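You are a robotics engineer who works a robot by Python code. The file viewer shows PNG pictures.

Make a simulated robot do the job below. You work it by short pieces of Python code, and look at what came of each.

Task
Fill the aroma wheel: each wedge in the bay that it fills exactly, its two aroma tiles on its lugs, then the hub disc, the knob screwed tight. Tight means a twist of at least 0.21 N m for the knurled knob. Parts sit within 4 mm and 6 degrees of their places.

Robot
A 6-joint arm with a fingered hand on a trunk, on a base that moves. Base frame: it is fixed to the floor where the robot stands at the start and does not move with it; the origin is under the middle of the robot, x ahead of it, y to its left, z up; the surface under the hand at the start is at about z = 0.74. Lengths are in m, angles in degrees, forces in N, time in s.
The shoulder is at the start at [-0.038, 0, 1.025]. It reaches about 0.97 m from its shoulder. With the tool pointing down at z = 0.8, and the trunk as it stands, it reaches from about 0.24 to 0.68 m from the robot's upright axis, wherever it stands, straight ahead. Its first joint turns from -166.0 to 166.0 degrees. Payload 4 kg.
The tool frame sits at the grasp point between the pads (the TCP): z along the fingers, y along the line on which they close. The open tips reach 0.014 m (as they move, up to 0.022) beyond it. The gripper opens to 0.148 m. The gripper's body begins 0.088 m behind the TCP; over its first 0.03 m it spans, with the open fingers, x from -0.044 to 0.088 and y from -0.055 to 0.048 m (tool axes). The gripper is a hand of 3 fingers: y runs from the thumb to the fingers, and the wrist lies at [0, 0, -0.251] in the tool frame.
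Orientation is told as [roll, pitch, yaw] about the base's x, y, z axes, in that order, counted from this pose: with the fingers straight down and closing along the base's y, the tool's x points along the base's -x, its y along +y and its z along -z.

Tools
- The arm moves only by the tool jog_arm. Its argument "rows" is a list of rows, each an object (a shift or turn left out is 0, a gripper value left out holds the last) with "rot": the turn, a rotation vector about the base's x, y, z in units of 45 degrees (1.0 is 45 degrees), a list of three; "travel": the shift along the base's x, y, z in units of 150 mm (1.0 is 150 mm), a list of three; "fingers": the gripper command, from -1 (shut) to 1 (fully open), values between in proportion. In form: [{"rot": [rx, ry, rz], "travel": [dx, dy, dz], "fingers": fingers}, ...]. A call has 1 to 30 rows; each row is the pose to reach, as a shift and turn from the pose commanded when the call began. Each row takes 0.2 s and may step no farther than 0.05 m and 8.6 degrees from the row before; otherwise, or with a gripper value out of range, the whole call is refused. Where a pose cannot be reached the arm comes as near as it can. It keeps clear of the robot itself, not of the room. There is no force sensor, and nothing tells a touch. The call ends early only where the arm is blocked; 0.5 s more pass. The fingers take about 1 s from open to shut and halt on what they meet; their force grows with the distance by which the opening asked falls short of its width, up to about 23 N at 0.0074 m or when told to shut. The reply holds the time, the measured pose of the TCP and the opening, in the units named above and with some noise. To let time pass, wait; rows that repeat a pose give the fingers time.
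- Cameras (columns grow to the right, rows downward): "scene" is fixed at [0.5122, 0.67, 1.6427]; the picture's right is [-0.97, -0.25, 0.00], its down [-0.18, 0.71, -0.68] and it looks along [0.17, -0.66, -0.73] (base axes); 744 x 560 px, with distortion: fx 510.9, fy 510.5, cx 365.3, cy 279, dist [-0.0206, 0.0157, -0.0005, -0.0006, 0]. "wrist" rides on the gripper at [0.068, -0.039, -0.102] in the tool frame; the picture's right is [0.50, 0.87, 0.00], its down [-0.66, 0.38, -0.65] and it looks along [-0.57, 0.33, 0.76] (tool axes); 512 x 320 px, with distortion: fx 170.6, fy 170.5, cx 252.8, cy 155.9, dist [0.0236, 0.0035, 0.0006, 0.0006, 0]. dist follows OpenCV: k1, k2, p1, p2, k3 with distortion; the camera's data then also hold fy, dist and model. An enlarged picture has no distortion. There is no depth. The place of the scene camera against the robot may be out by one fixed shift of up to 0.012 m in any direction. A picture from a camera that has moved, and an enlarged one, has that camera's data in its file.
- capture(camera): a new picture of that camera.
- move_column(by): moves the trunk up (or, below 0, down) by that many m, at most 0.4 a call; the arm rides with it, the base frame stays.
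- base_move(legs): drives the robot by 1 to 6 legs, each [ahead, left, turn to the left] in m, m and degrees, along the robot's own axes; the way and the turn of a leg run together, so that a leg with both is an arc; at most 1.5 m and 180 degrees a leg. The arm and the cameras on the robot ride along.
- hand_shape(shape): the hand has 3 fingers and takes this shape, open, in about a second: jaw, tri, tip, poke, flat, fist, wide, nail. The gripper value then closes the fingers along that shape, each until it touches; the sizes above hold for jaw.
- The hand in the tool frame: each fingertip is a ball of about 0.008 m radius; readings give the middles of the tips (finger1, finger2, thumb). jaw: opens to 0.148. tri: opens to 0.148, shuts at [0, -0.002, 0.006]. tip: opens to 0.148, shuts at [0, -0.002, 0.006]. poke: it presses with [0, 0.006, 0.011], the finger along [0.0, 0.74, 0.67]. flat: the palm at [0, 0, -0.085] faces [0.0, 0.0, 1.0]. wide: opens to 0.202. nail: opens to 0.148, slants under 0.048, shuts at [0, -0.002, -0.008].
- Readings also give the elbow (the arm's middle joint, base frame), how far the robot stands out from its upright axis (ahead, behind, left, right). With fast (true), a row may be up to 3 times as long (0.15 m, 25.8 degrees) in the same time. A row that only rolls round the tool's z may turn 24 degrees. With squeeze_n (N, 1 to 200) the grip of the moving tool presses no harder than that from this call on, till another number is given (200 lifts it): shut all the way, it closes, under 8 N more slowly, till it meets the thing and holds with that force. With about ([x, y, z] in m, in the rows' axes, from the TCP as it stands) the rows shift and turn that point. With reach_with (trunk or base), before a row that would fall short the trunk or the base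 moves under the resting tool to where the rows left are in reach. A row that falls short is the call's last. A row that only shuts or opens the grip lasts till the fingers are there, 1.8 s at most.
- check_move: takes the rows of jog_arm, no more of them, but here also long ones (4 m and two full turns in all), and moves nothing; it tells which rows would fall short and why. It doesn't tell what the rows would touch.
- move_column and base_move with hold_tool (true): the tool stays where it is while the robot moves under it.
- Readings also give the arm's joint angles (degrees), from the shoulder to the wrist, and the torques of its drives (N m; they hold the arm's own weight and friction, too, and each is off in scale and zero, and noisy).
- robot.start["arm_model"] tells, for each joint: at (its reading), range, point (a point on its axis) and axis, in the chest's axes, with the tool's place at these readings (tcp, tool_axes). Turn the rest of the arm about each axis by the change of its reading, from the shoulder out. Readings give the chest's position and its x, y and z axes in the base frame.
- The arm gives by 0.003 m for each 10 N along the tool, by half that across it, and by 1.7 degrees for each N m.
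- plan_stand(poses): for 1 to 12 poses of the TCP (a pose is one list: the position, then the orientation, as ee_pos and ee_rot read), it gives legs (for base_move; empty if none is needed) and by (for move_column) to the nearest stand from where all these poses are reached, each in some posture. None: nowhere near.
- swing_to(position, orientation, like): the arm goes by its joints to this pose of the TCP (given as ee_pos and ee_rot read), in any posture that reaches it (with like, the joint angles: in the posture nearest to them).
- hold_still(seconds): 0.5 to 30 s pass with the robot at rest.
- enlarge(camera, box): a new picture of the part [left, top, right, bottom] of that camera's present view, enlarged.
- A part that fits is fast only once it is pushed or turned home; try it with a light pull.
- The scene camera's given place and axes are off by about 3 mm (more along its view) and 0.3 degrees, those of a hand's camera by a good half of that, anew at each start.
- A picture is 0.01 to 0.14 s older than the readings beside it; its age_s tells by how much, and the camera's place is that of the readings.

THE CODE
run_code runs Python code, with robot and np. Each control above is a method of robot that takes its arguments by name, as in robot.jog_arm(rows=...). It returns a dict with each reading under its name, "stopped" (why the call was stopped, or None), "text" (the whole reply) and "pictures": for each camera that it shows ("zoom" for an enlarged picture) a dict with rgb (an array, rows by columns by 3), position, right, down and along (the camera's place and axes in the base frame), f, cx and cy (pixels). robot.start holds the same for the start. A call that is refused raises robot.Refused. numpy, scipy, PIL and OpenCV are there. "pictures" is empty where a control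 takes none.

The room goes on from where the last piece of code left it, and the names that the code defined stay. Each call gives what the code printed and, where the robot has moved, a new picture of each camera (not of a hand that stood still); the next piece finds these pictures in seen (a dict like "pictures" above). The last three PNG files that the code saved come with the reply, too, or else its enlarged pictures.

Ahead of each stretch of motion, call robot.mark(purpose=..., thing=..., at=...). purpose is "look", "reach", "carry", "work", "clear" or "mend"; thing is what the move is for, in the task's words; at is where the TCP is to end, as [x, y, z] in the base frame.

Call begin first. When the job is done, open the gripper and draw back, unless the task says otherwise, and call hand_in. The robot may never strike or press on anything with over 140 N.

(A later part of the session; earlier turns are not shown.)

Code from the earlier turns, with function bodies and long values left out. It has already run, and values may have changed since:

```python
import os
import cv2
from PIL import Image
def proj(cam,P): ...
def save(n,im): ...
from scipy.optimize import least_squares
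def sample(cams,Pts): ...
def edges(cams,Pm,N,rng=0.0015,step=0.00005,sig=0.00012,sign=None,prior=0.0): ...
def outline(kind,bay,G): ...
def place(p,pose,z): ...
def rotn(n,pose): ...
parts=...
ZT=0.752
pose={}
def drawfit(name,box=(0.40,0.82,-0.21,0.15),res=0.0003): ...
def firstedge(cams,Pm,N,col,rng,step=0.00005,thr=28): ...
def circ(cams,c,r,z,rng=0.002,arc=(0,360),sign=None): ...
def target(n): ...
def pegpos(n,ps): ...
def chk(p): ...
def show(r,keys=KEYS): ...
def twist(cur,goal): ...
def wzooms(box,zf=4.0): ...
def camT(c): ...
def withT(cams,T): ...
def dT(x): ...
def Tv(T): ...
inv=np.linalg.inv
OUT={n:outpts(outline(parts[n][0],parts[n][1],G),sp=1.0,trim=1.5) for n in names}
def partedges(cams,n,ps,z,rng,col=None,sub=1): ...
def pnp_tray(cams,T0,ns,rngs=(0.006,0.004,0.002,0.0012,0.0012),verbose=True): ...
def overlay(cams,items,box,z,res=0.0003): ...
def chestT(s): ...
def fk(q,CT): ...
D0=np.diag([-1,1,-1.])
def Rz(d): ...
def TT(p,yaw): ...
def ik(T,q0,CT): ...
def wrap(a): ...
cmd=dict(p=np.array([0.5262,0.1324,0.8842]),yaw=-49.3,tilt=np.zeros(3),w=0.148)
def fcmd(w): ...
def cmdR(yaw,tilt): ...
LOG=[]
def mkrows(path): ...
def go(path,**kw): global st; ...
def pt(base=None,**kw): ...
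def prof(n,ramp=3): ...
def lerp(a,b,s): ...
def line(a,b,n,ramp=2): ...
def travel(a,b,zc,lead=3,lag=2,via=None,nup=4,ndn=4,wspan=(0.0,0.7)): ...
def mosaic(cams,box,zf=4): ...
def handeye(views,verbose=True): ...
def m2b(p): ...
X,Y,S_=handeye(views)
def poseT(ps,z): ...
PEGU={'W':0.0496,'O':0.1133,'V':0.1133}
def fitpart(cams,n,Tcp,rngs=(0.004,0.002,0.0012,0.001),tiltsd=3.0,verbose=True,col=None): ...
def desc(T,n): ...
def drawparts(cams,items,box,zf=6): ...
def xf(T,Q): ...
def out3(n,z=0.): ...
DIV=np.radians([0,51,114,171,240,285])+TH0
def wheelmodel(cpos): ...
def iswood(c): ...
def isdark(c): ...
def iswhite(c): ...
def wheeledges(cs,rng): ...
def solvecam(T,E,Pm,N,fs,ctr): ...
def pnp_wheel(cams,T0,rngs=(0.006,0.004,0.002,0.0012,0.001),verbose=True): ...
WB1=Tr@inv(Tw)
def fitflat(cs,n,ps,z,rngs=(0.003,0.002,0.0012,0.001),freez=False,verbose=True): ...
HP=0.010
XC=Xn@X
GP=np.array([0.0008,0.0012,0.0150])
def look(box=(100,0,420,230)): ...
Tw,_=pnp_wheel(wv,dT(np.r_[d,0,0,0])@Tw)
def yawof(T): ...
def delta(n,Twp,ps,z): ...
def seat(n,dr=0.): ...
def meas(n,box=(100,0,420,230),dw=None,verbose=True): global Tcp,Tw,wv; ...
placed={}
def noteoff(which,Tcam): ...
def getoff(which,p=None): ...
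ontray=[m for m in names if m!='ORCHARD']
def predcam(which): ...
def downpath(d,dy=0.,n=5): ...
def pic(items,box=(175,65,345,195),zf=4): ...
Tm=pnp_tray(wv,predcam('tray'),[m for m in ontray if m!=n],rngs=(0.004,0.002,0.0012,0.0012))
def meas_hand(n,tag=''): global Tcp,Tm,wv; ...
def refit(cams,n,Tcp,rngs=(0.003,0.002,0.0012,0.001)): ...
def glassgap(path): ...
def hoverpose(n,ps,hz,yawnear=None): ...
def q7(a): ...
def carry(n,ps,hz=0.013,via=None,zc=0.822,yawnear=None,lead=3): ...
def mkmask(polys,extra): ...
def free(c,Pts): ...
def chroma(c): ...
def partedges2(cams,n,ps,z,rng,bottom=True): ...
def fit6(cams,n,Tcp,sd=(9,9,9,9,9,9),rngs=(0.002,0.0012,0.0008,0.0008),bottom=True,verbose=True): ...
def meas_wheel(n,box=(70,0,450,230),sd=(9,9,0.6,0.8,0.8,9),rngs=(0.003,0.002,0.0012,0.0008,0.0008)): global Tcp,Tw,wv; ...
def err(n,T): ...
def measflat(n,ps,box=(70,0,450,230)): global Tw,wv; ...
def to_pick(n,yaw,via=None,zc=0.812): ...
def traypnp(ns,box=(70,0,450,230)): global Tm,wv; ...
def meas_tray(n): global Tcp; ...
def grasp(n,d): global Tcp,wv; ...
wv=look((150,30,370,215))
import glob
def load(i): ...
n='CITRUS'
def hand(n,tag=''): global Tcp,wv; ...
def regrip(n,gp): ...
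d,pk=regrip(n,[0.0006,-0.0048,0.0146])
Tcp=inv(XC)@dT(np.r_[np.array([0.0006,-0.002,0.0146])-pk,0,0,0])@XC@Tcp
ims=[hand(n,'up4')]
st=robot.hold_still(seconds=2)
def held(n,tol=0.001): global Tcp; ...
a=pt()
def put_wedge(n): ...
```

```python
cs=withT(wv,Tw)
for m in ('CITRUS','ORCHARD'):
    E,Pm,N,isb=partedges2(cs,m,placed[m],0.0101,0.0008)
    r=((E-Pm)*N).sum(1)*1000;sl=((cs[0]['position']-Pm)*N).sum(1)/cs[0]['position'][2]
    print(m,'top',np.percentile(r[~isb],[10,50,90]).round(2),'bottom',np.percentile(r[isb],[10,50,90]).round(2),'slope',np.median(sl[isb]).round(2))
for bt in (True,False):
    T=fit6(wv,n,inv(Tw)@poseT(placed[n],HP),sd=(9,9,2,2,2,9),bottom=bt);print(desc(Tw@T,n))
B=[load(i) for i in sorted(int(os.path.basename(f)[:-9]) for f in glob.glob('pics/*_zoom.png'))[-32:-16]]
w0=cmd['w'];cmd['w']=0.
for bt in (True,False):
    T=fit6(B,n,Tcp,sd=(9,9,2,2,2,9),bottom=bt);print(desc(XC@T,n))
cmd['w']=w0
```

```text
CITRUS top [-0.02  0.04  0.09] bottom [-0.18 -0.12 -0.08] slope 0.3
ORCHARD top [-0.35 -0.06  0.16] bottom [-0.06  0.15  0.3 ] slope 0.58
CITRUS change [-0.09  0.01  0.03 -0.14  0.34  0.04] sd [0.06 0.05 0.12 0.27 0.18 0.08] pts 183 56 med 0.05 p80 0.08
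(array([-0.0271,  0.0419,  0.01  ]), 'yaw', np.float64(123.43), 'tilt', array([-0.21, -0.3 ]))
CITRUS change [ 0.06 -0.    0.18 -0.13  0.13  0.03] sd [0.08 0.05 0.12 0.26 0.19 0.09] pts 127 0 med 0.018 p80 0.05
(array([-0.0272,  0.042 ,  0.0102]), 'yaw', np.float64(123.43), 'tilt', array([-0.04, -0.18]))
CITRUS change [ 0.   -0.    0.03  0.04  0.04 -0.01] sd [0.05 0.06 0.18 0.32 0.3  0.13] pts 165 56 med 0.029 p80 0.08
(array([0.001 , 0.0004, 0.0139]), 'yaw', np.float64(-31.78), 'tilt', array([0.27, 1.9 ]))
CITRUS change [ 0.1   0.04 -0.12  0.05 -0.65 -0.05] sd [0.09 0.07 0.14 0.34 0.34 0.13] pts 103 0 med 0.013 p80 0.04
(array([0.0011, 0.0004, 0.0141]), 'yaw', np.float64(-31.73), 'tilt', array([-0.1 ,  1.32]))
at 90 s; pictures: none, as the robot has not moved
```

```python
_pe2=partedges2
def partedges2(cams,n,ps,z,rng,bottom=True):
    E,Pm,N,isb=_pe2(cams,n,ps,z,rng,bottom);return E+N*(0.00015*isb[:,None]),Pm,N,isb
GP[:]=[0.0006,-0.0048,0.0146];ZG=0.7693
WSET=[np.array([1.0351,0.3049,0.7527]),-0.05]
_getoff=getoff
def getoff(which,p=None):
    return (WSET[0],WSET[1]) if which=='wheel' else _getoff(which)
def to_pick(n,yaw,via=None,zc=0.812):
    o,_=getoff('tray');p=np.r_[pegpos(n,pose[n]),ZT]+o-Rz(yaw)@D0@GP;p[2]=ZG
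    b=pt(p=p+[0,0,0.026],yaw=yaw,w=0.030);path=travel(pt(),b,zc,lead=3,lag=1,via=via,nup=4,ndn=4)
    print('rows',len(path),'glass gap',round(glassgap(path),3),'q7',round(q7(b)));assert glassgap(path)>0.025 and abs(q7(b))<160
    robot.mark(purpose='reach',thing=n+(' wedge' if parts[n][0]=='W' else ' tile'),at=p.tolist())
    go(path);return meas_tray(n)
def grasp(n,d):
    global Tcp
    assert np.linalg.norm(d[:2])<0.005
    T=XC@inv(dT(np.r_[d,0,0,0])@Tm)@Tm@Tcp;pk=xf(T,np.array([PEGU[parts[n][0]],0,0]))
    Tcp=inv(XC)@dT(np.r_[np.array([0.001,0.0002,0.0144])-pk,0,0,0])@T
    path=downpath(d,0,5);go(path+[path[-1],pt(path[-1],w=0.0)],squeeze_n=7);print(st['fingertips'])
    im=hand(n,'shut');save('a.png',im)
    pk=xf(XC@Tcp,np.array([PEGU[parts[n][0]],0,0]))
    return np.linalg.norm(pk[:2]-[0.001,0.0])<0.0017 and pk[2]<0.0158 and 0.0088<st['grip_width']<0.0135 and np.median(abs(fit6.last[1]))<0.12
def lift(n):
    o,_=getoff('wheel');robot.mark(purpose='carry',thing=n+(' wedge' if parts[n][0]=='W' else ' tile'),at=(np.r_[pegpos(n,seat(n)),0.0243]+o).tolist())
    a=pt();go(line(a,pt(p=a['p']+[0,0,0.042]),7,3));return held(n)
n='STONE FRUIT';d=to_pick(n,-115.);assert grasp(n,d);assert lift(n)
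```

```text
rows 19 glass gap 0.079 q7 -39
t 94.1 cmd [ 0.7299 -0.1342  0.7953] -115.0 ee [0.7288, -0.1328, 0.7976] [-0.1, -0.1, -114.9] w 0.0292 q [16.0, 48.2, 0.0, 39.8, 3.4, 79.4, -40.7] 
n 279 med 0.039
tray offset [-2.2 -6.5  1.5] yaw -0.38 tilt [0.11 0.17]
STONE FRUIT change [ 0.03 -0.05  0.    0.    0.    0.03] sd [0.04 0.04 0.01 0.01 0.01 0.07] pts 149 0 med 0.066 p80 0.09
to grasp [  1.4  -0.1 -26. ]
t 96.8 cmd [ 0.7313 -0.1343  0.7693] -115.0 ee [0.7316, -0.1343, 0.7697] [-0.1, -0.2, -114.9] w 0.0102 q [15.6, 49.4, 0.0, 42.0, 3.4, 76.1, -40.6] 
[[0.0111, 0.0069, 0.0045], [-0.0111, 0.0061, 0.006], [0.0002, -0.0124, 0.0051]]
STONE FRUIT change [-0.   -0.4   0.43  0.16 -0.61  4.2 ] sd [0.07 0.07 0.19 0.39 0.29 0.15] pts 141 48 med 0.018 p80 0.05
shut tool (array([0.0012, 0.0005, 0.014 ]), 'yaw', np.float64(-33.73), 'tilt', array([-0.26, -0.41]))
t 98.7 cmd [ 0.7313 -0.1343  0.8113] -115.0 ee [0.7315, -0.1341, 0.8116] [-0.1, -0.2, -114.9] w 0.0032 q [15.8, 48.3, 0.0, 37.4, 3.4, 81.8, -40.4] 
STONE FRUIT change [ 3.04 -1.57  0.33  0.4   2.02  4.14] sd [0.4  0.5  1.22 1.76 1.02 0.9 ] pts 34 12 med 0.22 p80 0.57
check tool (array([0.0046, 0.0002, 0.0136]), 'yaw', np.float64(-37.88), 'tilt', array([0.6 , 1.46]))
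Traceback (most recent call last):
  File "code58", line 27, in <module>
    n='STONE FRUIT';d=to_pick(n,-115.);assert grasp(n,d);assert lift(n)
                                                                ~~~~^^^
AssertionError
at 99 s; pictures: scene, wrist, a.png
```

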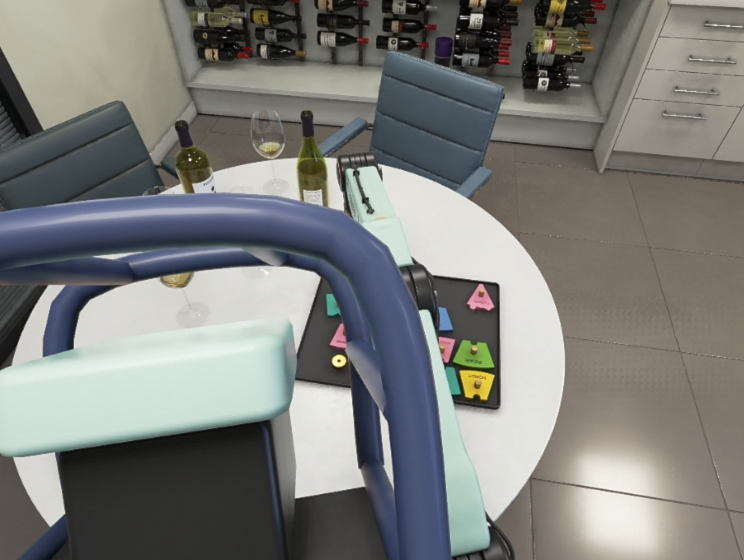

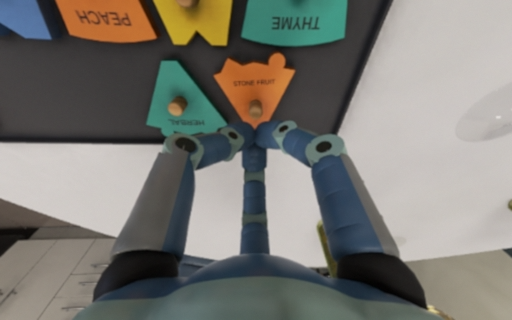

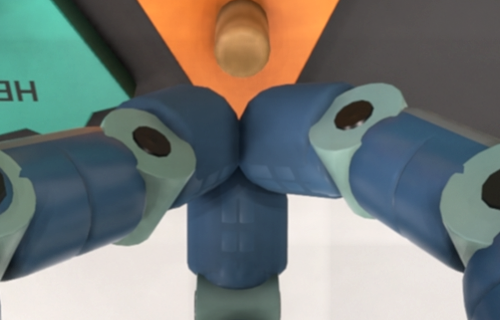

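```python
traypnp([m for m in ontray if m!=n]);noteoff('tray',Tm)
T=fit6(wv,n,inv(Tm)@poseT(pose[n]+[0.004,-0.002,0],ZT),sd=(20,20,.01,.01,.01,20),bottom=False,rngs=(0.008,0.006,0.004,0.002,0.001));pic([xf(T,fit6.last[0])],(175,35,345,165))
M=Tm@T;ps=np.r_[M[:2,3],np.radians(yawof(M))];print('moved',((pegpos(n,ps)-pegpos(n,pose[n]))*1000).round(2),np.degrees(ps[2]-pose[n][2]).round(2))
print('peg in tool',xf(XC@T,np.array([0.0496,0,0])).round(4),desc(XC@T,n));pose[n]=ps
for c,s in LOG[-22:]: print(s['time'],c['p'].round(4),round(c['w'],4),s['grip_width'],s['joint torques'])
```

```text
n 245 med 0.04
tray offset [-3.2 -6.7  3. ] yaw -0.4 tilt [-0.    0.22]
STONE FRUIT change [ 5.4  -2.74  0.    0.   -0.    3.88] sd [0.04 0.06 0.01 0.01 0.01 0.1 ] pts 150 0 med 0.097 p80 0.12
moved [6.27 3.61] 3.88
peg in tool [ 0.0059 -0.0014  0.0563] (array([ 0.0059, -0.0014,  0.0563]), 'yaw', np.float64(-33.36), 'tilt', array([ 0.2 , -0.09]))
40.4 [ 0.5165 -0.1463  0.7682] 0.007 0.0161 [3.35, -23.87, 0.49, -6.35, -0.04, 0.04, -0.08]
41.4 [ 0.5165 -0.1463  0.7742] 0.007 0.0161 [3.47, -23.63, 0.5, -6.87, -0.04, 0.1, -0.1]
42.9 [ 0.5165 -0.1463  0.8102] 0.007 0.0159 [3.18, -23.23, 0.05, -6.93, 0.01, 0.16, -0.06]
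47.8 [1.0644 0.2601 0.7897] 0.007 0.0163 [-2.04, -25.13, 0.66, -6.85, 0.0, -0.02, -0.09]
49.0 [1.0628 0.2595 0.7774] 0.007 0.0163 [-1.91, -25.94, 0.38, -6.31, -0.02, -0.03, -0.06]
51.0 [1.0616 0.2617 0.7766] 0.028 0.0279 [-2.45, -25.01, 0.36, -6.21, -0.07, -0.01, -0.07]
55.6 [ 0.5921 -0.1434  0.7942] 0.028 0.0287 [3.09, -24.23, 0.46, -6.43, -0.11, 0.0, -0.11]
58.2 [ 0.5925 -0.1431  0.7682] 0.007 0.0183 [2.91, -24.34, 0.12, -6.46, -0.06, 0.06, -0.07]
59.9 [ 0.5925 -0.1431  0.8102] 0.007 0.0144 [2.89, -23.47, 0.34, -7.06, -0.05, 0.12, -0.03]
64.8 [1.0078 0.346  0.7889] 0.007 0.0067 [-1.98, -21.11, 0.31, -6.04, -0.04, -0.02, -0.11]
68.9 [ 0.5842 -0.1358  0.7954] 0.028 0.0274 [2.39, -24.13, 0.27, -6.35, -0.11, -0.03, -0.01]
71.5 [ 0.5848 -0.1355  0.7694] 0.0 0.0076 [2.62, -23.77, 0.24, -6.38, -0.04, 0.07, -0.04]
72.6 [ 0.5848 -0.1355  0.7734] 0.0 0.0083 [2.95, -23.13, 0.35, -6.64, -0.01, 0.18, -0.08]
78.0 [ 0.595  -0.1396  0.7694] 0.0 0.0102 [2.84, -24.25, 0.41, -6.62, -0.03, 0.03, -0.08]
78.8 [ 0.595  -0.1396  0.7734] 0.0 0.0102 [3.03, -24.1, 0.32, -6.57, -0.02, 0.11, -0.15]
82.3 [ 0.595  -0.1396  0.8114] 0.0 0.0102 [2.97, -23.38, 0.4, -6.97, -0.07, 0.15, -0.1]
86.8 [1.0063 0.3471 0.7902] 0.0 0.0122 [-2.27, -20.84, 0.07, -5.97, -0.02, -0.02, -0.05]
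88.0 [1.0078 0.3474 0.7783] 0.0 0.0122 [-2.41, -21.74, 0.46, -6.14, -0.02, -0.15, 0.02]
89.9 [1.0081 0.345  0.7767] 0.028 0.0322 [-2.06, -20.16, 0.36, -5.31, -0.02, -0.02, -0.07]
94.1 [ 0.7299 -0.1342  0.7953] 0.03 0.0292 [2.38, -26.36, 0.58, -6.46, -0.13, 0.0, -0.09]
96.8 [ 0.7313 -0.1343  0.7693] 0.0 0.0102 [2.15, -25.99, 0.29, -6.83, -0.06, 0.07, -0.07]
98.7 [ 0.7313 -0.1343  0.8113] 0.0 0.0032 [1.92, -24.99, 0.25, -6.97, -0.05, 0.08, -0.1]
at 99 s; pictures: a.png
```

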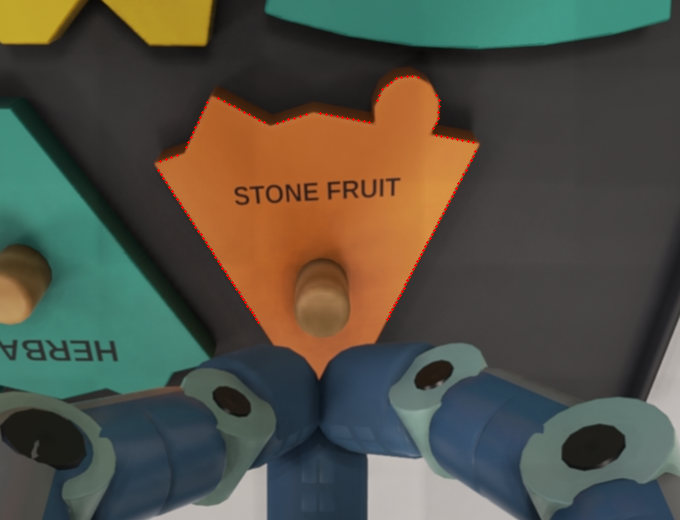

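```python
GP[:]=[0.0006,0.0003,0.0146]
d=np.r_[pegpos(n,pose[n]),ZT]-xf(Tm@inv(XC),GP+[0,0,0.042]);d[2]=ZG-cmd['p'][2];print(d)
robot.mark(purpose='mend',thing='STONE FRUIT wedge',at=(cmd['p']+d).tolist())
st=robot.hand_shape(shape='tri');print(st['shape'],st['grip_width'],st['fingertips'],st['ee_pos']);cmd['w']=0.148
a=pt();b=pt(p=a['p']+d*[1,1,0]+[0,0,-0.014],w=0.030)
path=[pt(p=a['p']+(b['p']-a['p'])*s,w=w) for s,w in zip(prof(6,2),(0.11,0.075,0.05,0.036,0.030,0.030))]
go(path+[b,b]);print(st['fingertips'])
d=meas_tray(n);pic([xf(Tcp,fit6.last[0])],(175,45,345,175))
```

```text
[ 0.00067472  0.00556982 -0.042     ]
tri 0.1389 [[0.0671, 0.0388, 0.0081], [-0.0686, 0.0394, 0.007], [0.0001, -0.0792, 0.0069]] [0.7315, -0.1341, 0.8115]
t 101.7 cmd [ 0.732  -0.1287  0.7973] -115.0 ee [0.7338, -0.1268, 0.7968] [-0.1, -0.2, -114.9] w 0.0339 q [15.5, 46.8, 0.0, 42.6, 3.3, 78.1, -40.3] 
[[0.0196, 0.0103, 0.0063], [-0.0194, 0.0131, 0.0063], [0.0004, -0.0263, 0.0062]]
n 283 med 0.037
tray offset [-3.1 -7.2  3.3] yaw -0.39 tilt [0.1  0.26]
STONE FRUIT change [-0.01 -0.    0.    0.    0.   -0.04] sd [0.04 0.04 0.01 0.01 0.01 0.06] pts 145 0 med 0.061 p80 0.09
to grasp [  0.1  -0.6 -28. ]
at 102 s; pictures: scene, wrist, a.png
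```

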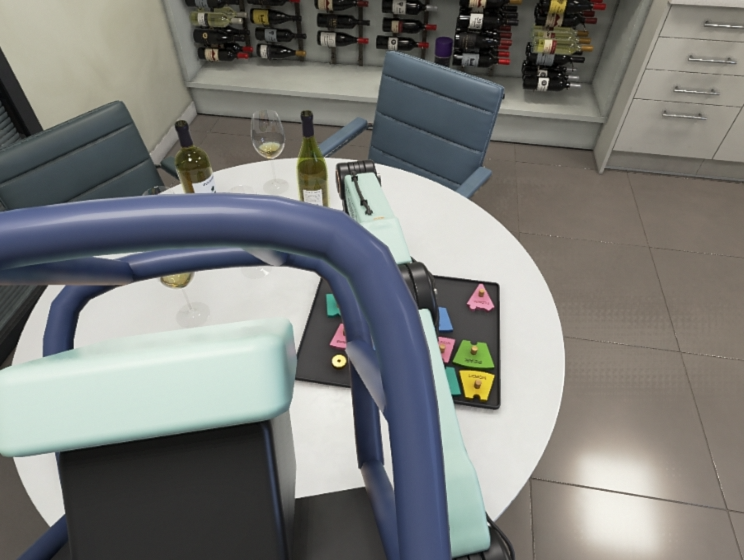

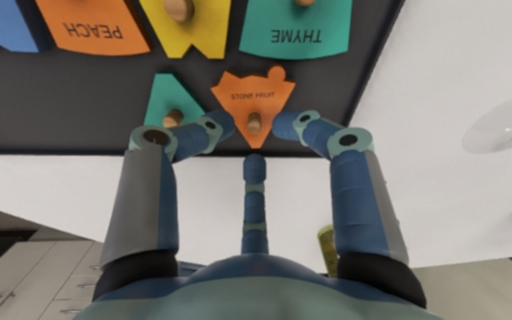

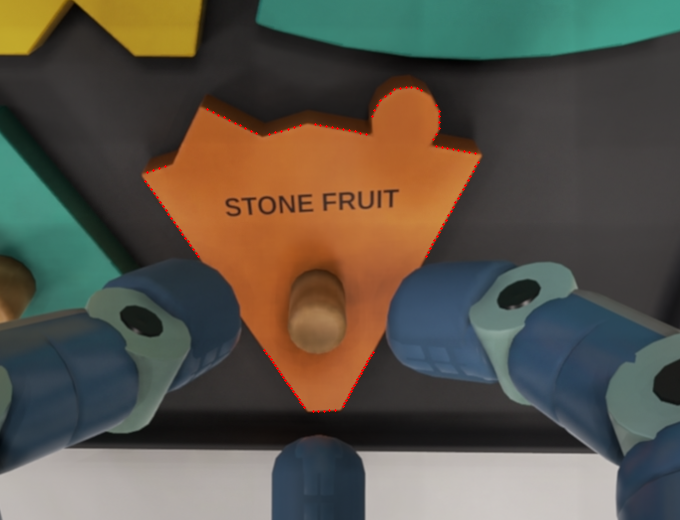

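```python
ok=grasp(n,d);print(ok);ims=[np.array(Image.open('a.png'))]
a=pt();go(line(a,pt(p=a['p']+[0,0,0.004]),3));print(st['fingertips']);ims.append(hand(n,'up4'))
st=robot.hold_still(seconds=1.5);print(st['grip_width'],st['fingertips']);ims.append(hand(n,'+1.5s'));save('a.png',np.hstack(ims))
```

```text
t 104.4 cmd [ 0.7321 -0.1293  0.7693] -115.0 ee [0.7326, -0.1294, 0.771] [-0.1, -0.1, -114.8] w 0.0087 q [15.5, 48.4, 0.0, 43.7, 3.4, 75.4, -40.4] 
[[0.0104, 0.0054, 0.0061], [-0.0103, 0.0057, 0.0062], [0.0001, -0.0134, 0.0056]]
STONE FRUIT change [ 0.64  1.05 -1.17  0.3   0.5  -3.34] sd [0.06 0.07 0.2  0.41 0.31 0.15] pts 141 48 med 0.013 p80 0.04
shut tool (array([ 0.001 , -0.001 ,  0.0156]), 'yaw', np.float64(-29.98), 'tilt', array([0.28, 0.57]))
False
t 105.1 cmd [ 0.7321 -0.1293  0.7733] -115.0 ee [0.7324, -0.1288, 0.7726] [-0.1, -0.2, -114.8] w 0.0091 q [15.4, 48.1, 0.0, 44.0, 3.3, 75.3, -40.3] 
[[0.0104, 0.0054, 0.0061], [-0.0103, 0.0057, 0.0062], [0.0001, -0.0134, 0.0056]]
STONE FRUIT change [ 0.05 -0.38  0.21 -0.7   0.13  0.42] sd [0.06 0.07 0.2  0.42 0.3  0.15] pts 140 47 med 0.014 p80 0.04
up4 tool (array([ 0.0012, -0.0007,  0.0154]), 'yaw', np.float64(-30.41), 'tilt', array([0.95, 0.32]))
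0.009 [[0.0104, 0.0054, 0.0061], [-0.0103, 0.0057, 0.0062], [0.0001, -0.0142, 0.0064]]
STONE FRUIT change [ 0.03  0.07 -0.21  0.05  0.47  0.54] sd [0.06 0.07 0.2  0.42 0.3  0.15] pts 140 47 med 0.012 p80 0.03
+1.5s tool (array([ 0.0012, -0.0008,  0.0156]), 'yaw', np.float64(-30.95), 'tilt', array([1.15, 0.76]))
at 107 s; pictures: scene, wrist, a.png
```

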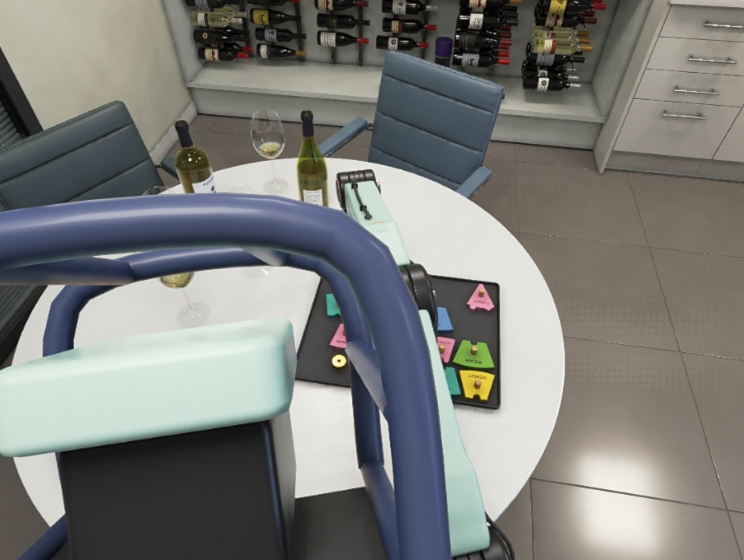

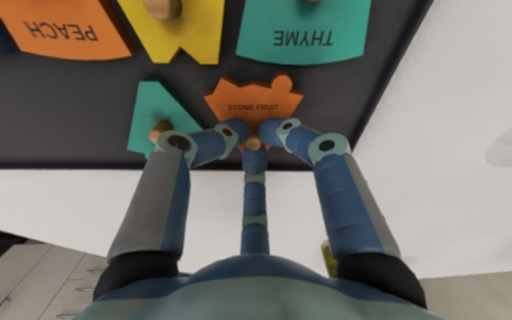

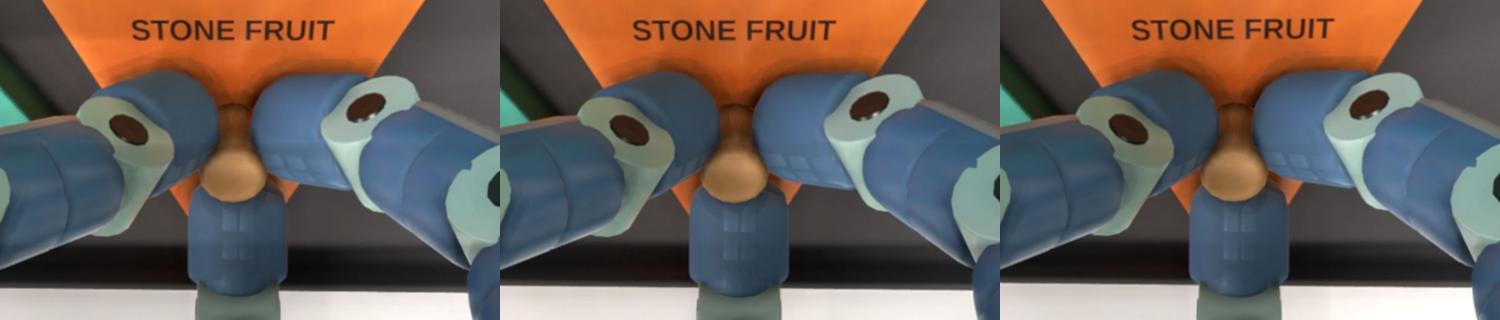

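```python
st=robot.hold_still(seconds=3);print(st['grip_width'],st['fingertips']);ims=[ims[-1],hand(n,'+4.5s')];save('a.png',np.hstack(ims))
```

```text
0.009 [[0.0104, 0.0054, 0.0061], [-0.0103, 0.0057, 0.0062], [0.0001, -0.0142, 0.0064]]
STONE FRUIT change [ 0.  0.  0. -0. -0. -0.] sd [0.06 0.07 0.2  0.42 0.3  0.14] pts 140 47 med 0.012 p80 0.03
+4.5s tool (array([ 0.0012, -0.0008,  0.0156]), 'yaw', np.float64(-30.94), 'tilt', array([1.15, 0.75]))
at 110 s; pictures: scene, wrist, a.png
```

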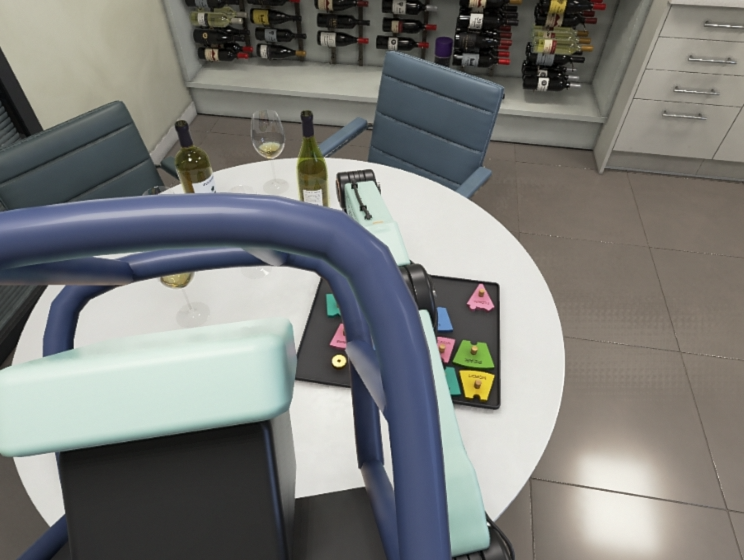

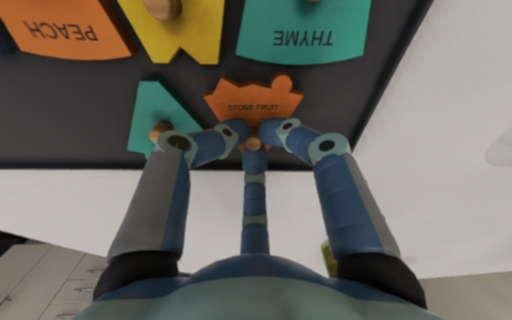

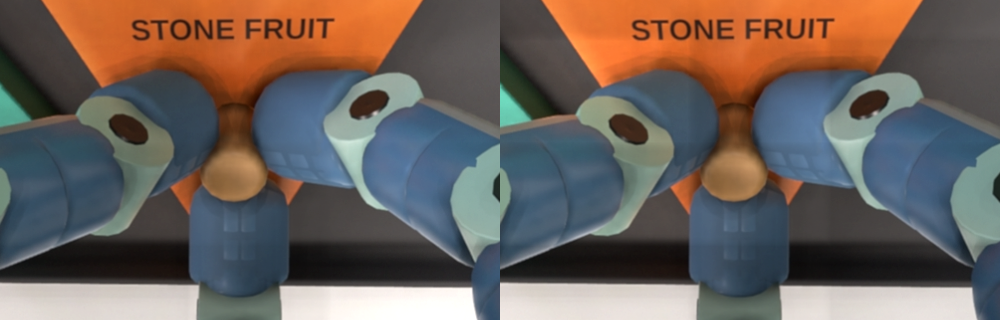

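```python
robot.mark(purpose='carry',thing='STONE FRUIT wedge',at=[1.084,0.310,0.778])
a=pt();go(line(a,pt(p=a['p']+[0,0,0.038]),7,3));print(st['fingertips'])
ims=[ims[-1],hand(n,'up42')];save('a.png',np.hstack(ims))
```

```text
t 111.5 cmd [ 0.7321 -0.1293  0.8113] -115.0 ee [0.7317, -0.1294, 0.8117] [-0.1, -0.2, -114.9] w 0.0095 q [15.6, 46.9, 0.0, 39.9, 3.3, 80.6, -40.2] 
[[0.0104, 0.0054, 0.0061], [-0.0103, 0.0057, 0.0062], [0.0004, -0.0127, 0.0058]]
STONE FRUIT change [-0.08  0.1  -0.03  0.3  -0.7  -0.78] sd [0.06 0.07 0.2  0.41 0.31 0.14] pts 141 48 med 0.016 p80 0.04
up42 tool (array([ 0.0011, -0.0008,  0.0156]), 'yaw', np.float64(-30.17), 'tilt', array([0.53, 0.31]))
at 112 s; pictures: scene, wrist, a.png
```

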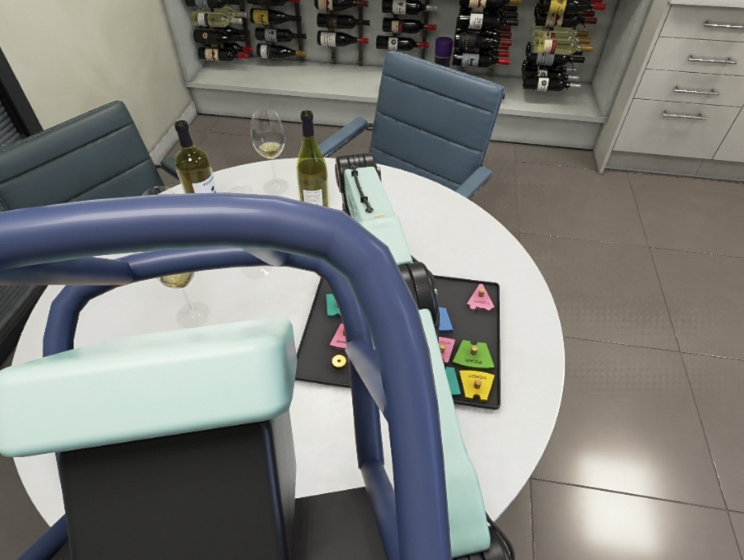

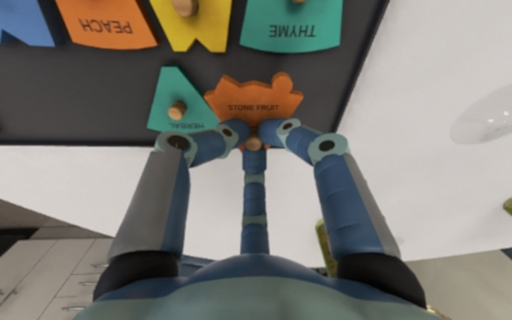

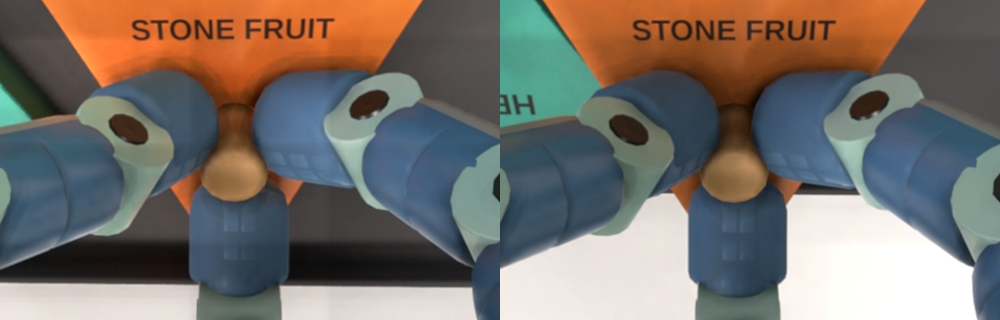

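```python
carry(n,seat(n,0.003),lead=1,via=(0.875,0.13));meas_wheel(n)
```

```text
rows 20 glass gap 0.074 q7 99
t 115.9 cmd [1.0859 0.3103 0.7913] -203.84 ee [1.0873, 0.3118, 0.7928] [-0.1, -0.1, 156.2] w 0.0098 q [-36.1, 47.6, 0.0, 45.5, -7.7, 76.5, 101.7] 
wheel [(108, -0.05), (96, 0.03), (117, -0.0), (109, -0.03)] med 0.083 sd [0.04 0.02 0.03 0.01 0.03 0.01]
wheel offset [1035.   302.1  752. ] yaw -0.51 tilt [ 0.05 -0.59]
STONE FRUIT change [-0.   -0.24  0.12 -0.37 -0.76  0.34] sd [0.06 0.07 0.19 0.37 0.3  0.14] pts 144 49 med 0.034 p80 0.07
in wheel (array([0.0524, 0.0083, 0.0238]), 'yaw', np.float64(7.19), 'tilt', array([-0.59, -0.89])) tool [ 0.0012 -0.0006  0.0155]
STONE FRUIT radial,side [3.43 2.44] height 13.77 yaw err 0.81
at 116 s; pictures: scene, wrist, a.png
```

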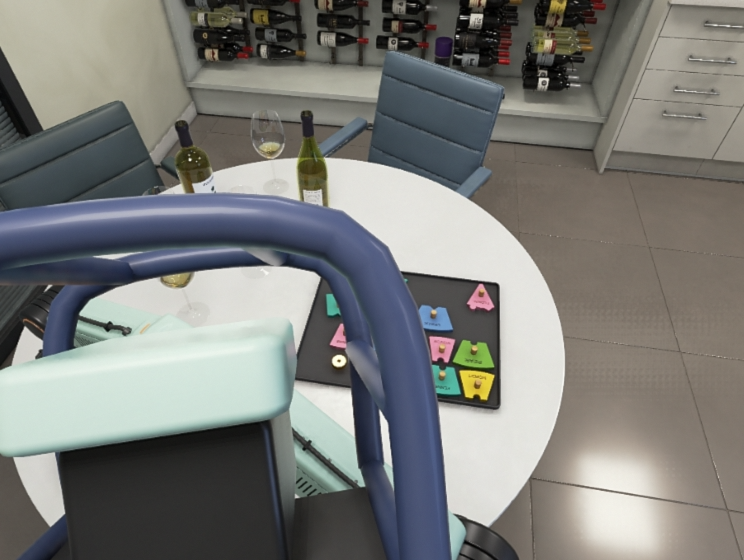

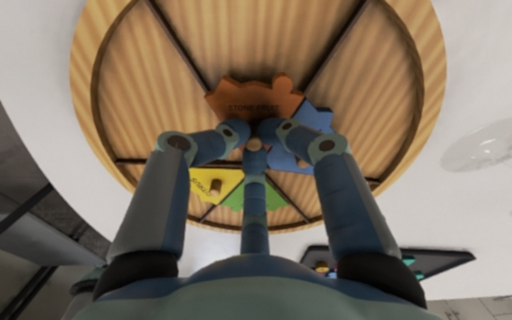

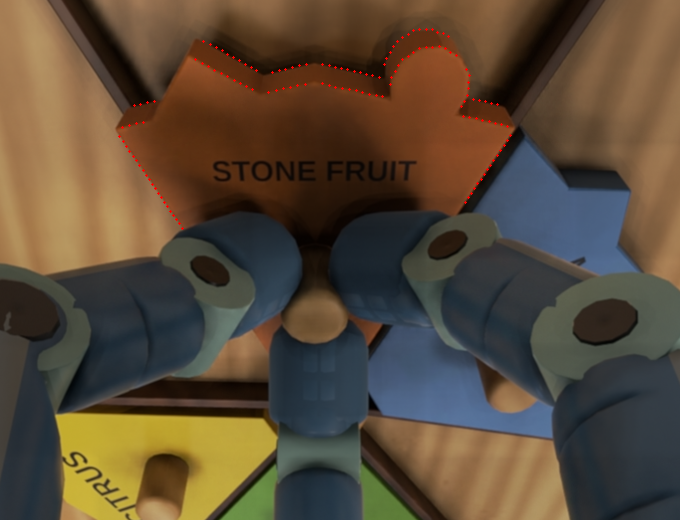

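```python
T2,ob=pnp_wheel(wv,Tw,rngs=(0.003,0.002,0.0012,0.001,0.0008));noteoff('wheel',T2)
T3,ob=pnp_wheel(wv,predcam('wheel'),rngs=(0.006,0.006,0.004,0.003,0.002,0.0012,0.001,0.0008));noteoff('wheel',T3)
Pm=wheelmodel(T3[:3,3])[0]
save('a.png',drawparts(wv,[xf(inv(T3),Pm)],[70,0,450,230],3))
```

```text
wheel [(105, -0.05), (95, 0.02), (108, -0.0), (110, -0.03)] med 0.078 sd [0.04 0.03 0.03 0.02 0.03 0.01]
wheel offset [1035.   302.1  752.1] yaw -0.51 tilt [ 0.05 -0.59]
wheel [(105, -0.05), (95, 0.02), (108, -0.0), (110, -0.03)] med 0.078 sd [0.04 0.03 0.03 0.02 0.03 0.01]
wheel offset [1035.   302.1  752.1] yaw -0.51 tilt [ 0.05 -0.59]
at 116 s; pictures: a.png
```

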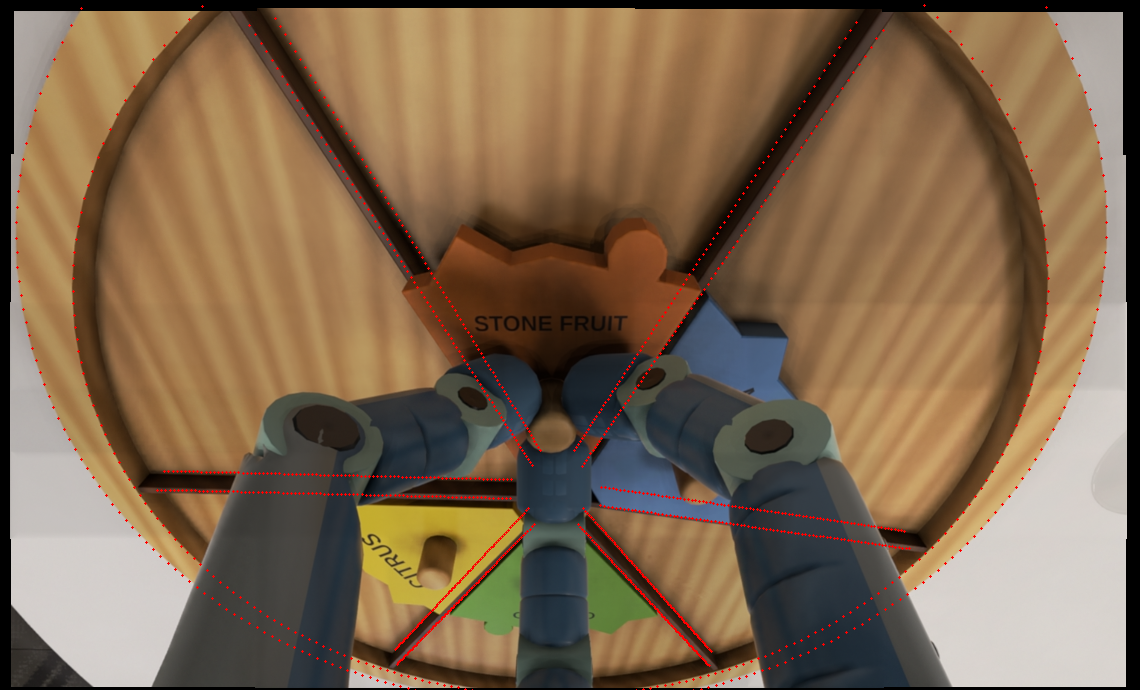

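```python
print(np.array([c['position'] for c in wv])[[0,5,10,15]],[c['age_s'] for c in wv][::5])
meas_wheel(n);print(wv[0]['position'])
```

```text
[[1.1648 0.3192 0.8946]
 [1.1648 0.3192 0.8946]
 [1.1648 0.3192 0.8946]
 [1.1648 0.3192 0.8946]] [0.046, 0.046, 0.046, 0.046]
wheel [(107, -0.05), (95, 0.04), (118, -0.01), (134, -0.04)] med 0.08 sd [0.04 0.02 0.03 0.01 0.03 0.01]
wheel offset [1035.   302.1  752.1] yaw -0.52 tilt [ 0.05 -0.6 ]
STONE FRUIT change [ 0.01 -0.   -0.03 -0.08 -0.12  0.03] sd [0.07 0.07 0.18 0.37 0.29 0.14] pts 142 48 med 0.03 p80 0.07
in wheel (array([0.0524, 0.0083, 0.0237]), 'yaw', np.float64(7.23), 'tilt', array([-0.65, -1.03])) tool [ 0.0012 -0.0006  0.0155]
STONE FRUIT radial,side [3.44 2.44] height 13.73 yaw err 0.85
[1.1648 0.3192 0.8946]
at 116 s; pictures: a.png
```

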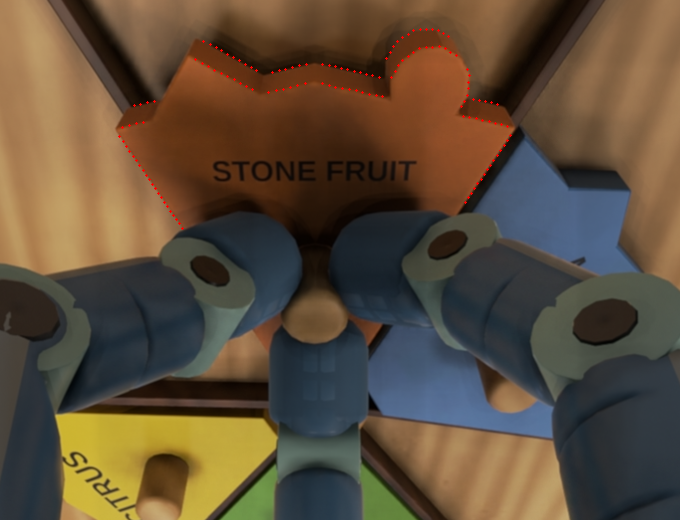

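```python
def wres(T,rng=0.001):
    E,Pm,N,K=wheeledges(withT(wv,T),rng);r=((E-Pm)*N).sum(1)*1000;ang=np.degrees(np.arctan2(Pm[:,1],Pm[:,0]));rad=np.linalg.norm(Pm[:,:2],axis=1)
    for k in (0,1): print('rim',k,[(a,round(float(np.median(r[m])),2)) for a in range(-180,180,20) for m in [(K==k)&(ang>=a)&(ang<a+20)] if m.sum()>3])
    for d in np.degrees(DIV):
        print('div',round(d),[(k,r0,int(m.sum()),round(float(np.median(r[m])),2)) for k in (2,3) for r0 in (0.02,0.085,0.115) for m in [(K==k)&(abs(wrap(ang-d))<7)&(rad>r0)&(rad<(0.085 if r0<0.05 else r0+0.03))] if m.sum()>3])
wres(Tw)
Tr=camT(wv[0])@X;print('wheel in base',Tv(Tr@inv(Tw)).round(4),'first',Tv(WB1).round(4))
for m in placed:
    T=fit6(wv,m,inv(Tw)@poseT(placed[m],HP),sd=(9,9,.01,.01,.01,9),bottom=False)
```

```text
rim 0 [(-140, -0.88), (-100, -0.13), (-80, 0.06), (-60, -0.11), (-40, -0.42), (40, -0.01), (60, 0.15), (80, -0.05), (100, -0.4)]
rim 1 [(-100, -0.02), (-80, 0.16), (-60, 0.04), (-40, -0.17), (40, 0.06), (60, 0.16), (80, -0.12), (100, -0.56)]
div -19 [(2, 0.085, 16, -0.0), (2, 0.115, 19, -0.01)]
div 32 [(3, 0.085, 17, 0.22), (3, 0.115, 20, -0.02)]
div 95 [(2, 0.02, 7, -0.9), (2, 0.115, 14, -0.82), (3, 0.02, 5, 0.18), (3, 0.115, 18, -0.03)]
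div 152 [(2, 0.085, 18, 0.03), (2, 0.115, 9, 0.01), (3, 0.085, 9, -0.15), (3, 0.115, 19, -0.17)]
div 221 [(2, 0.085, 19, 0.05), (2, 0.115, 11, -0.09), (3, 0.02, 9, -0.37), (3, 0.085, 17, -0.14), (3, 0.115, 17, 0.05)]
div 266 []
wheel in base [ 1.0352  0.3033  0.7535  0.0021  0.0117 -0.0073] first [ 1.0345  0.3042  0.7545 -0.0004  0.0026 -0.0021]
ORCHARD change [-0.72  0.46 -0.   -0.    0.   -0.13] sd [0.06 0.06 0.01 0.01 0.01 0.09] pts 171 0 med 0.152 p80 0.4
MINERAL change [-0.12 -0.7   0.   -0.    0.    0.19] sd [0.08 0.07 0.01 0.01 0.01 0.13] pts 84 0 med 0.02 p80 0.04
CITRUS change [ 0.86  1.2  -0.   -0.    0.   -0.51] sd [0.07 0.03 0.01 0.01 0.01 0.1 ] pts 127 0 med 0.031 p80 0.33
at 116 s; pictures: none, as the robot has not moved
```

```python
def iswood(c):
    r,g,b=np.moveaxis(c,-1,0);return (r>45)&(g/(r+1e-6)>0.60)&(g/(r+1e-6)<0.88)&(b/(r+1e-6)>0.28)&(b/(r+1e-6)<0.66)
def wheeledges(cs,rng):
    cp=cs[0]['position'];Pm,N,K=wheelmodel(cp)
    keep=(np.linalg.norm(Pm-cp,axis=1)<0.30)&((K>=2)|(((Pm-cp)*N).sum(1)>0.008))
    keep&=free(cs[0],Pm-N*rng)&free(cs[0],Pm+N*rng)
    # drop points hidden by, or right beside, parts in the wheel or in the hand
    for Q in occl():
        uv=proj(cs[0],Q).astype(np.float32);hull=cv2.convexHull(uv);pm=proj(cs[0],Pm+N*0.0008)
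        keep&=np.array([cv2.pointPolygonTest(hull,(float(a),float(b)),True)<-5 if k else False for (a,b),k in zip(pm,keep)])
    Pm,N,K=Pm[keep],N[keep],K[keep]
    lc=[dict(c,rgb=c['log']) for c in cs]
    E,s,ok=edges(lc,Pm,N,rng,step=max(0.00005,rng/30),sig=max(0.00013,rng/16),sign=np.ones(len(Pm)),prior=0.3)
    ci=np.nan_to_num(sample(cs,E-0.0006*N));co=np.nan_to_num(sample(cs,E+0.0006*N))
    ok&=np.where(K==1,iswood(ci)&iswhite(co),iswood(co)&(ci[:,0]<0.85*co[:,0])&(ci[:,0]>ci[:,2]*1.1)&(ci[:,0]>ci[:,1]))
    return E[ok],Pm[ok],N[ok],K[ok]
HELD=[None]
def occl():
    o=[np.vstack([place(OUT[m][0][::4],placed[m],HP),place(OUT[m][0][::4],placed[m],0.)]) for m in placed]
    if HELD[0] is not None: o.append(xf(predcam('wheel')@Tcp,np.vstack([out3(HELD[0])[::4],out3(HELD[0],-HP)[::4]])))
    return o
def pnp_wheel(cams,T0,rngs=(0.003,0.002,0.0012,0.001,0.0008),verbose=True):
    for c in cams:
        if 'log' not in c: c['log']=c['rgb']
    ctr=dT(np.r_[(T0@inv(XC))[:3,3]-[0,0,0.015],0,0,0]);sc_=np.array([.001,.001,.001,.01745,.01745,.01745]);sd=np.array([1.5,1.5,1.5,0.15,0.15,0.25]);x=np.zeros(6)
    TX=lambda x:ctr@dT(x*sc_)@inv(ctr)@T0
    for rng in rngs:
        T=TX(x);cs=withT(cams,T);E,Pm,N,K=wheeledges(cs,rng)
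        rc=(E-T[:3,3])@T[:3,:3];wt=np.minimum(1,0.15/np.linalg.norm(rc,axis=1));fs=rng*150
        def rr(x):
            Tn=TX(x);d=rc@Tn[:3,:3].T;q=Tn[:3,3]+d*((Pm[:,2]-Tn[2,3])/d[:,2])[:,None];return ((q-Pm)*N).sum(1)*1000*wt
        def f(x):
            r=rr(x);return np.r_[np.sign(r)*fs*np.sqrt(np.log1p((r/fs)**2)),max(0.3,fs*3)*x/sd]
        r=least_squares(f,x);x=r.x
    e=rr(x)
    if verbose: print('wheel',[int((K==k).sum()) for k in range(4)],'med',np.median(abs(e)).round(3),'p90',np.percentile(abs(e),90).round(2),'x',x.round(2))
    pnp_wheel.q=np.percentile(abs(e),90)
    return TX(x),(E,Pm,N,K)
HELD[0]=n
Tw,ob=pnp_wheel(wv,predcam('wheel'));noteoff('wheel',Tw);wres(Tw);err(n,Tw@Tcp)
for m in placed:
    T=fit6(wv,m,inv(Tw)@poseT(placed[m],HP),sd=(9,9,.01,.01,.01,9),bottom=False)
```

```text
wheel [108, 92, 140, 145] med 0.048 p90 0.11 x [1.57 2.12 0.08 0.17 0.05 0.19]
wheel offset [1033.5  302.8  752.6] yaw -0.24 tilt [0.17 0.05]
rim 0 [(-140, -0.35), (-100, -0.11), (-80, -0.01), (-60, 0.08), (-40, 0.12), (40, 0.06), (60, -0.01), (80, -0.1), (140, -0.25)]
rim 1 [(-100, -0.12), (-80, -0.03), (-60, 0.03), (-40, 0.08), (40, 0.03), (60, -0.03), (80, -0.11), (100, -0.18)]
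div -19 [(2, 0.085, 16, -0.01), (2, 0.115, 20, -0.01)]
div 32 [(2, 0.085, 18, -0.03), (2, 0.115, 20, -0.03), (3, 0.085, 6, 0.76), (3, 0.115, 19, -0.03)]
div 95 [(2, 0.115, 6, 0.15), (3, 0.02, 5, -0.06), (3, 0.115, 9, -0.13)]
div 152 [(2, 0.085, 18, 0.0), (2, 0.115, 12, 0.04), (3, 0.085, 7, -0.16), (3, 0.115, 20, -0.16)]
div 221 [(2, 0.085, 18, -0.04), (2, 0.115, 12, 0.02), (3, 0.02, 39, -0.13), (3, 0.085, 20, -0.12), (3, 0.115, 20, -0.14)]
div 266 []
STONE FRUIT radial,side [4.66 1.62] height 13.16 yaw err 0.56
ORCHARD change [-0.82  0.39  0.   -0.    0.    0.13] sd [0.04 0.04 0.01 0.01 0.01 0.07] pts 171 0 med 0.046 p80 0.1
MINERAL change [ 0.57  0.02  0.   -0.   -0.    0.01] sd [0.09 0.08 0.01 0.01 0.01 0.15] pts 82 0 med 0.014 p80 0.03
CITRUS change [-0.08  0.53  0.    0.   -0.   -0.46] sd [0.06 0.03 0.01 0.01 0.01 0.1 ] pts 128 0 med 0.03 p80 0.14
at 116 s; pictures: none, as the robot has not moved
```

```python
def meas_wheel(n,box=(70,0,450,230),sd=(9,9,0.8,1.2,1.2,9),rngs=(0.003,0.002,0.0012,0.0008,0.0008)):
    global wv,Tw,Tcp
    HELD[0]=n;wv=look(box);Tcp=fit6(wv,n,Tcp,sd=sd,rngs=rngs);q=fit6.last
    assert len(q[1])>60 and np.median(abs(q[1]))<0.12,'part not found in the hand'
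    Tw,_=pnp_wheel(wv,predcam('wheel'));noteoff('wheel',Tw)
    print('tilt',desc(Tw@Tcp,n)[4],'tool',desc(XC@Tcp,n)[0]);pic([xf(Tcp,q[0])]);err(n,Tw@Tcp)
def measflat(n,ps,box=(70,0,450,230)):
    global wv,Tw
    HELD[0]=None;placed[n]=np.array(ps);wv=look(box);Tw,_=pnp_wheel(wv,predcam('wheel'));noteoff('wheel',Tw)
    T=fit6(wv,n,inv(Tw)@poseT(ps,HP),sd=(9,9,2,2,2,9),bottom=False,rngs=(0.003,0.002,0.0012,0.0008));f=desc(Tw@T,n);print('free z',f[0][2],'tilt',f[4])
    T=fit6(wv,n,inv(Tw)@poseT(np.r_[(Tw@T)[:2,3],np.radians(yawof(Tw@T))],HP+0.0002),sd=(9,9,.01,.01,.01,9),bottom=False,verbose=False);err(n,Tw@T)
    placed[n]=np.r_[(Tw@T)[:2,3],np.radians(yawof(Tw@T))];pic([xf(T,fit6.last[0])]);return f[0][2],f[4]
d,dy=delta(n,Tw@Tcp,seat(n,0.004),HP+0.0105);d[:2]*=0.6;dy*=0.6;print(d,dy)
a=pt();b=pt(p=a['p']+d,yaw=a['yaw']+dy);go(line(a,b,2)+[b]);meas_wheel(n)
```

```text
[-0.00028522 -0.00100913 -0.0026559 ] -0.3369681460813297
t 116.6 cmd [1.0856 0.3093 0.7886] -204.18 ee [1.0853, 0.3082, 0.7895] [-0.1, -0.3, 155.7] w 0.0098 q [-35.8, 47.5, 0.0, 46.2, -7.7, 75.9, 102.0] 
STONE FRUIT change [-0.01 -0.03  0.02  0.38  0.11 -0.2 ] sd [0.07 0.07 0.19 0.38 0.3  0.15] pts 144 49 med 0.023 p80 0.06
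wheel [113, 74, 145, 142] med 0.051 p90 0.11 x [ 0.23  0.36 -0.23  0.18  0.06  0.03]
wheel offset [1034.9  304.6  752.9] yaw -0.08 tilt [0.18 0.06]
tilt [-0.16 -0.21] tool [ 0.0012 -0.0006  0.0155]
STONE FRUIT radial,side [ 2.72 -1.  ] height 10.21 yaw err -0.13
at 117 s; pictures: scene, wrist, a.png
```

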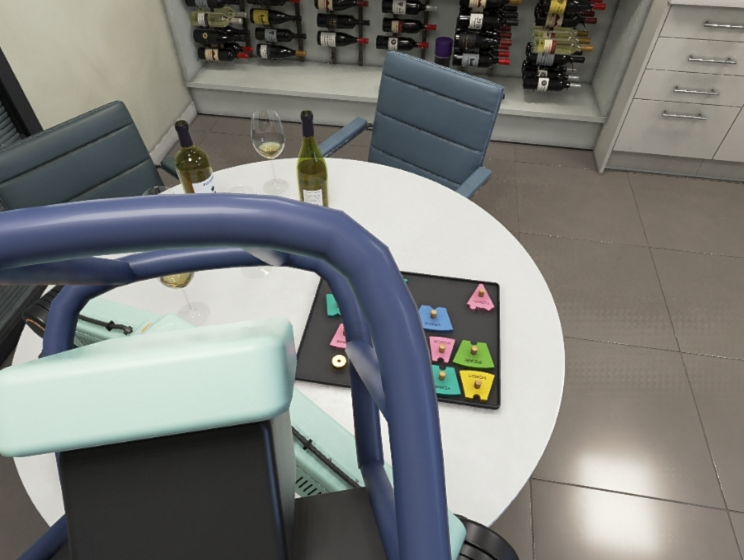

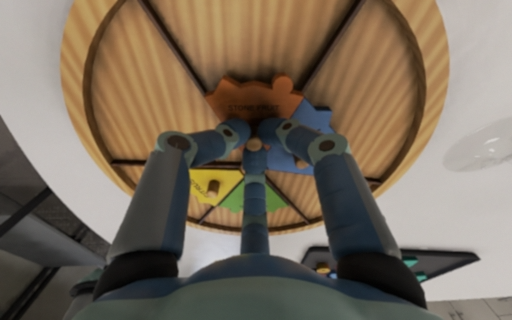

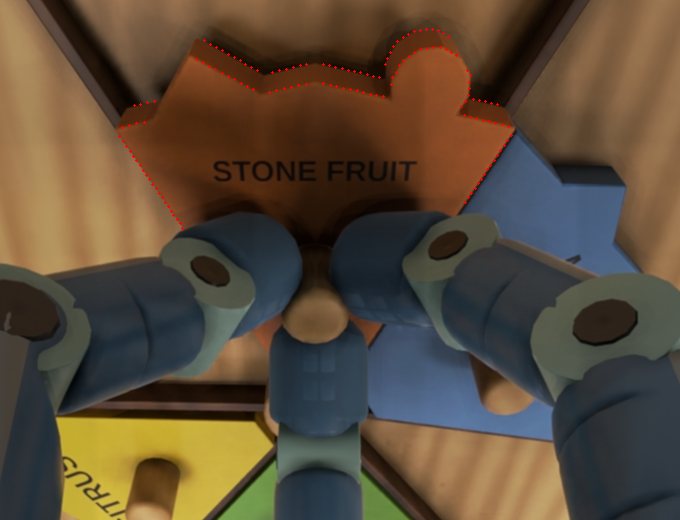

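```python
WSET[0]=np.array([1.0350,0.3048,0.7528])
def put_wedge(n):
    a=pt();m=hoverpose(n,seat(n,0.0025),0.003);b=hoverpose(n,seat(n,-0.0008),0.0003)
    assert np.linalg.norm((m['p']-a['p'])[:2])<0.006 and abs(m['yaw']-a['yaw'])<6
    path=downpath(m['p']-a['p'],m['yaw']-a['yaw'],4)+line(m,b,3)+[b,pt(b,w=0.026)]
    go(path);return measflat(n,seat(n))
put_wedge(n)
```

```text
t 119.2 cmd [1.0822 0.3101 0.7786] -204.02 ee [1.0833, 0.3102, 0.779] [-0.1, -0.3, 155.7] w 0.0272 q [-35.7, 47.0, 0.0, 49.0, -7.8, 73.7, 102.2] 
wheel [97, 36, 152, 177] med 0.042 p90 0.11 x [ 0.26  1.02 -0.94  0.17  0.03 -0.13]
wheel offset [1034.7  303.8  753.7] yaw 0.08 tilt [0.17 0.03]
STONE FRUIT change [ 0.1   0.36  0.1  -0.11  0.01  0.06] sd [0.11 0.06 0.15 0.4  0.22 0.1 ] pts 108 0 med 0.018 p80 0.07
free z 0.0101 tilt [-0.11  0.  ]
STONE FRUIT radial,side [0.16 0.35] height 0.2 yaw err 0.04
at 119 s; pictures: scene, wrist, a.png
```

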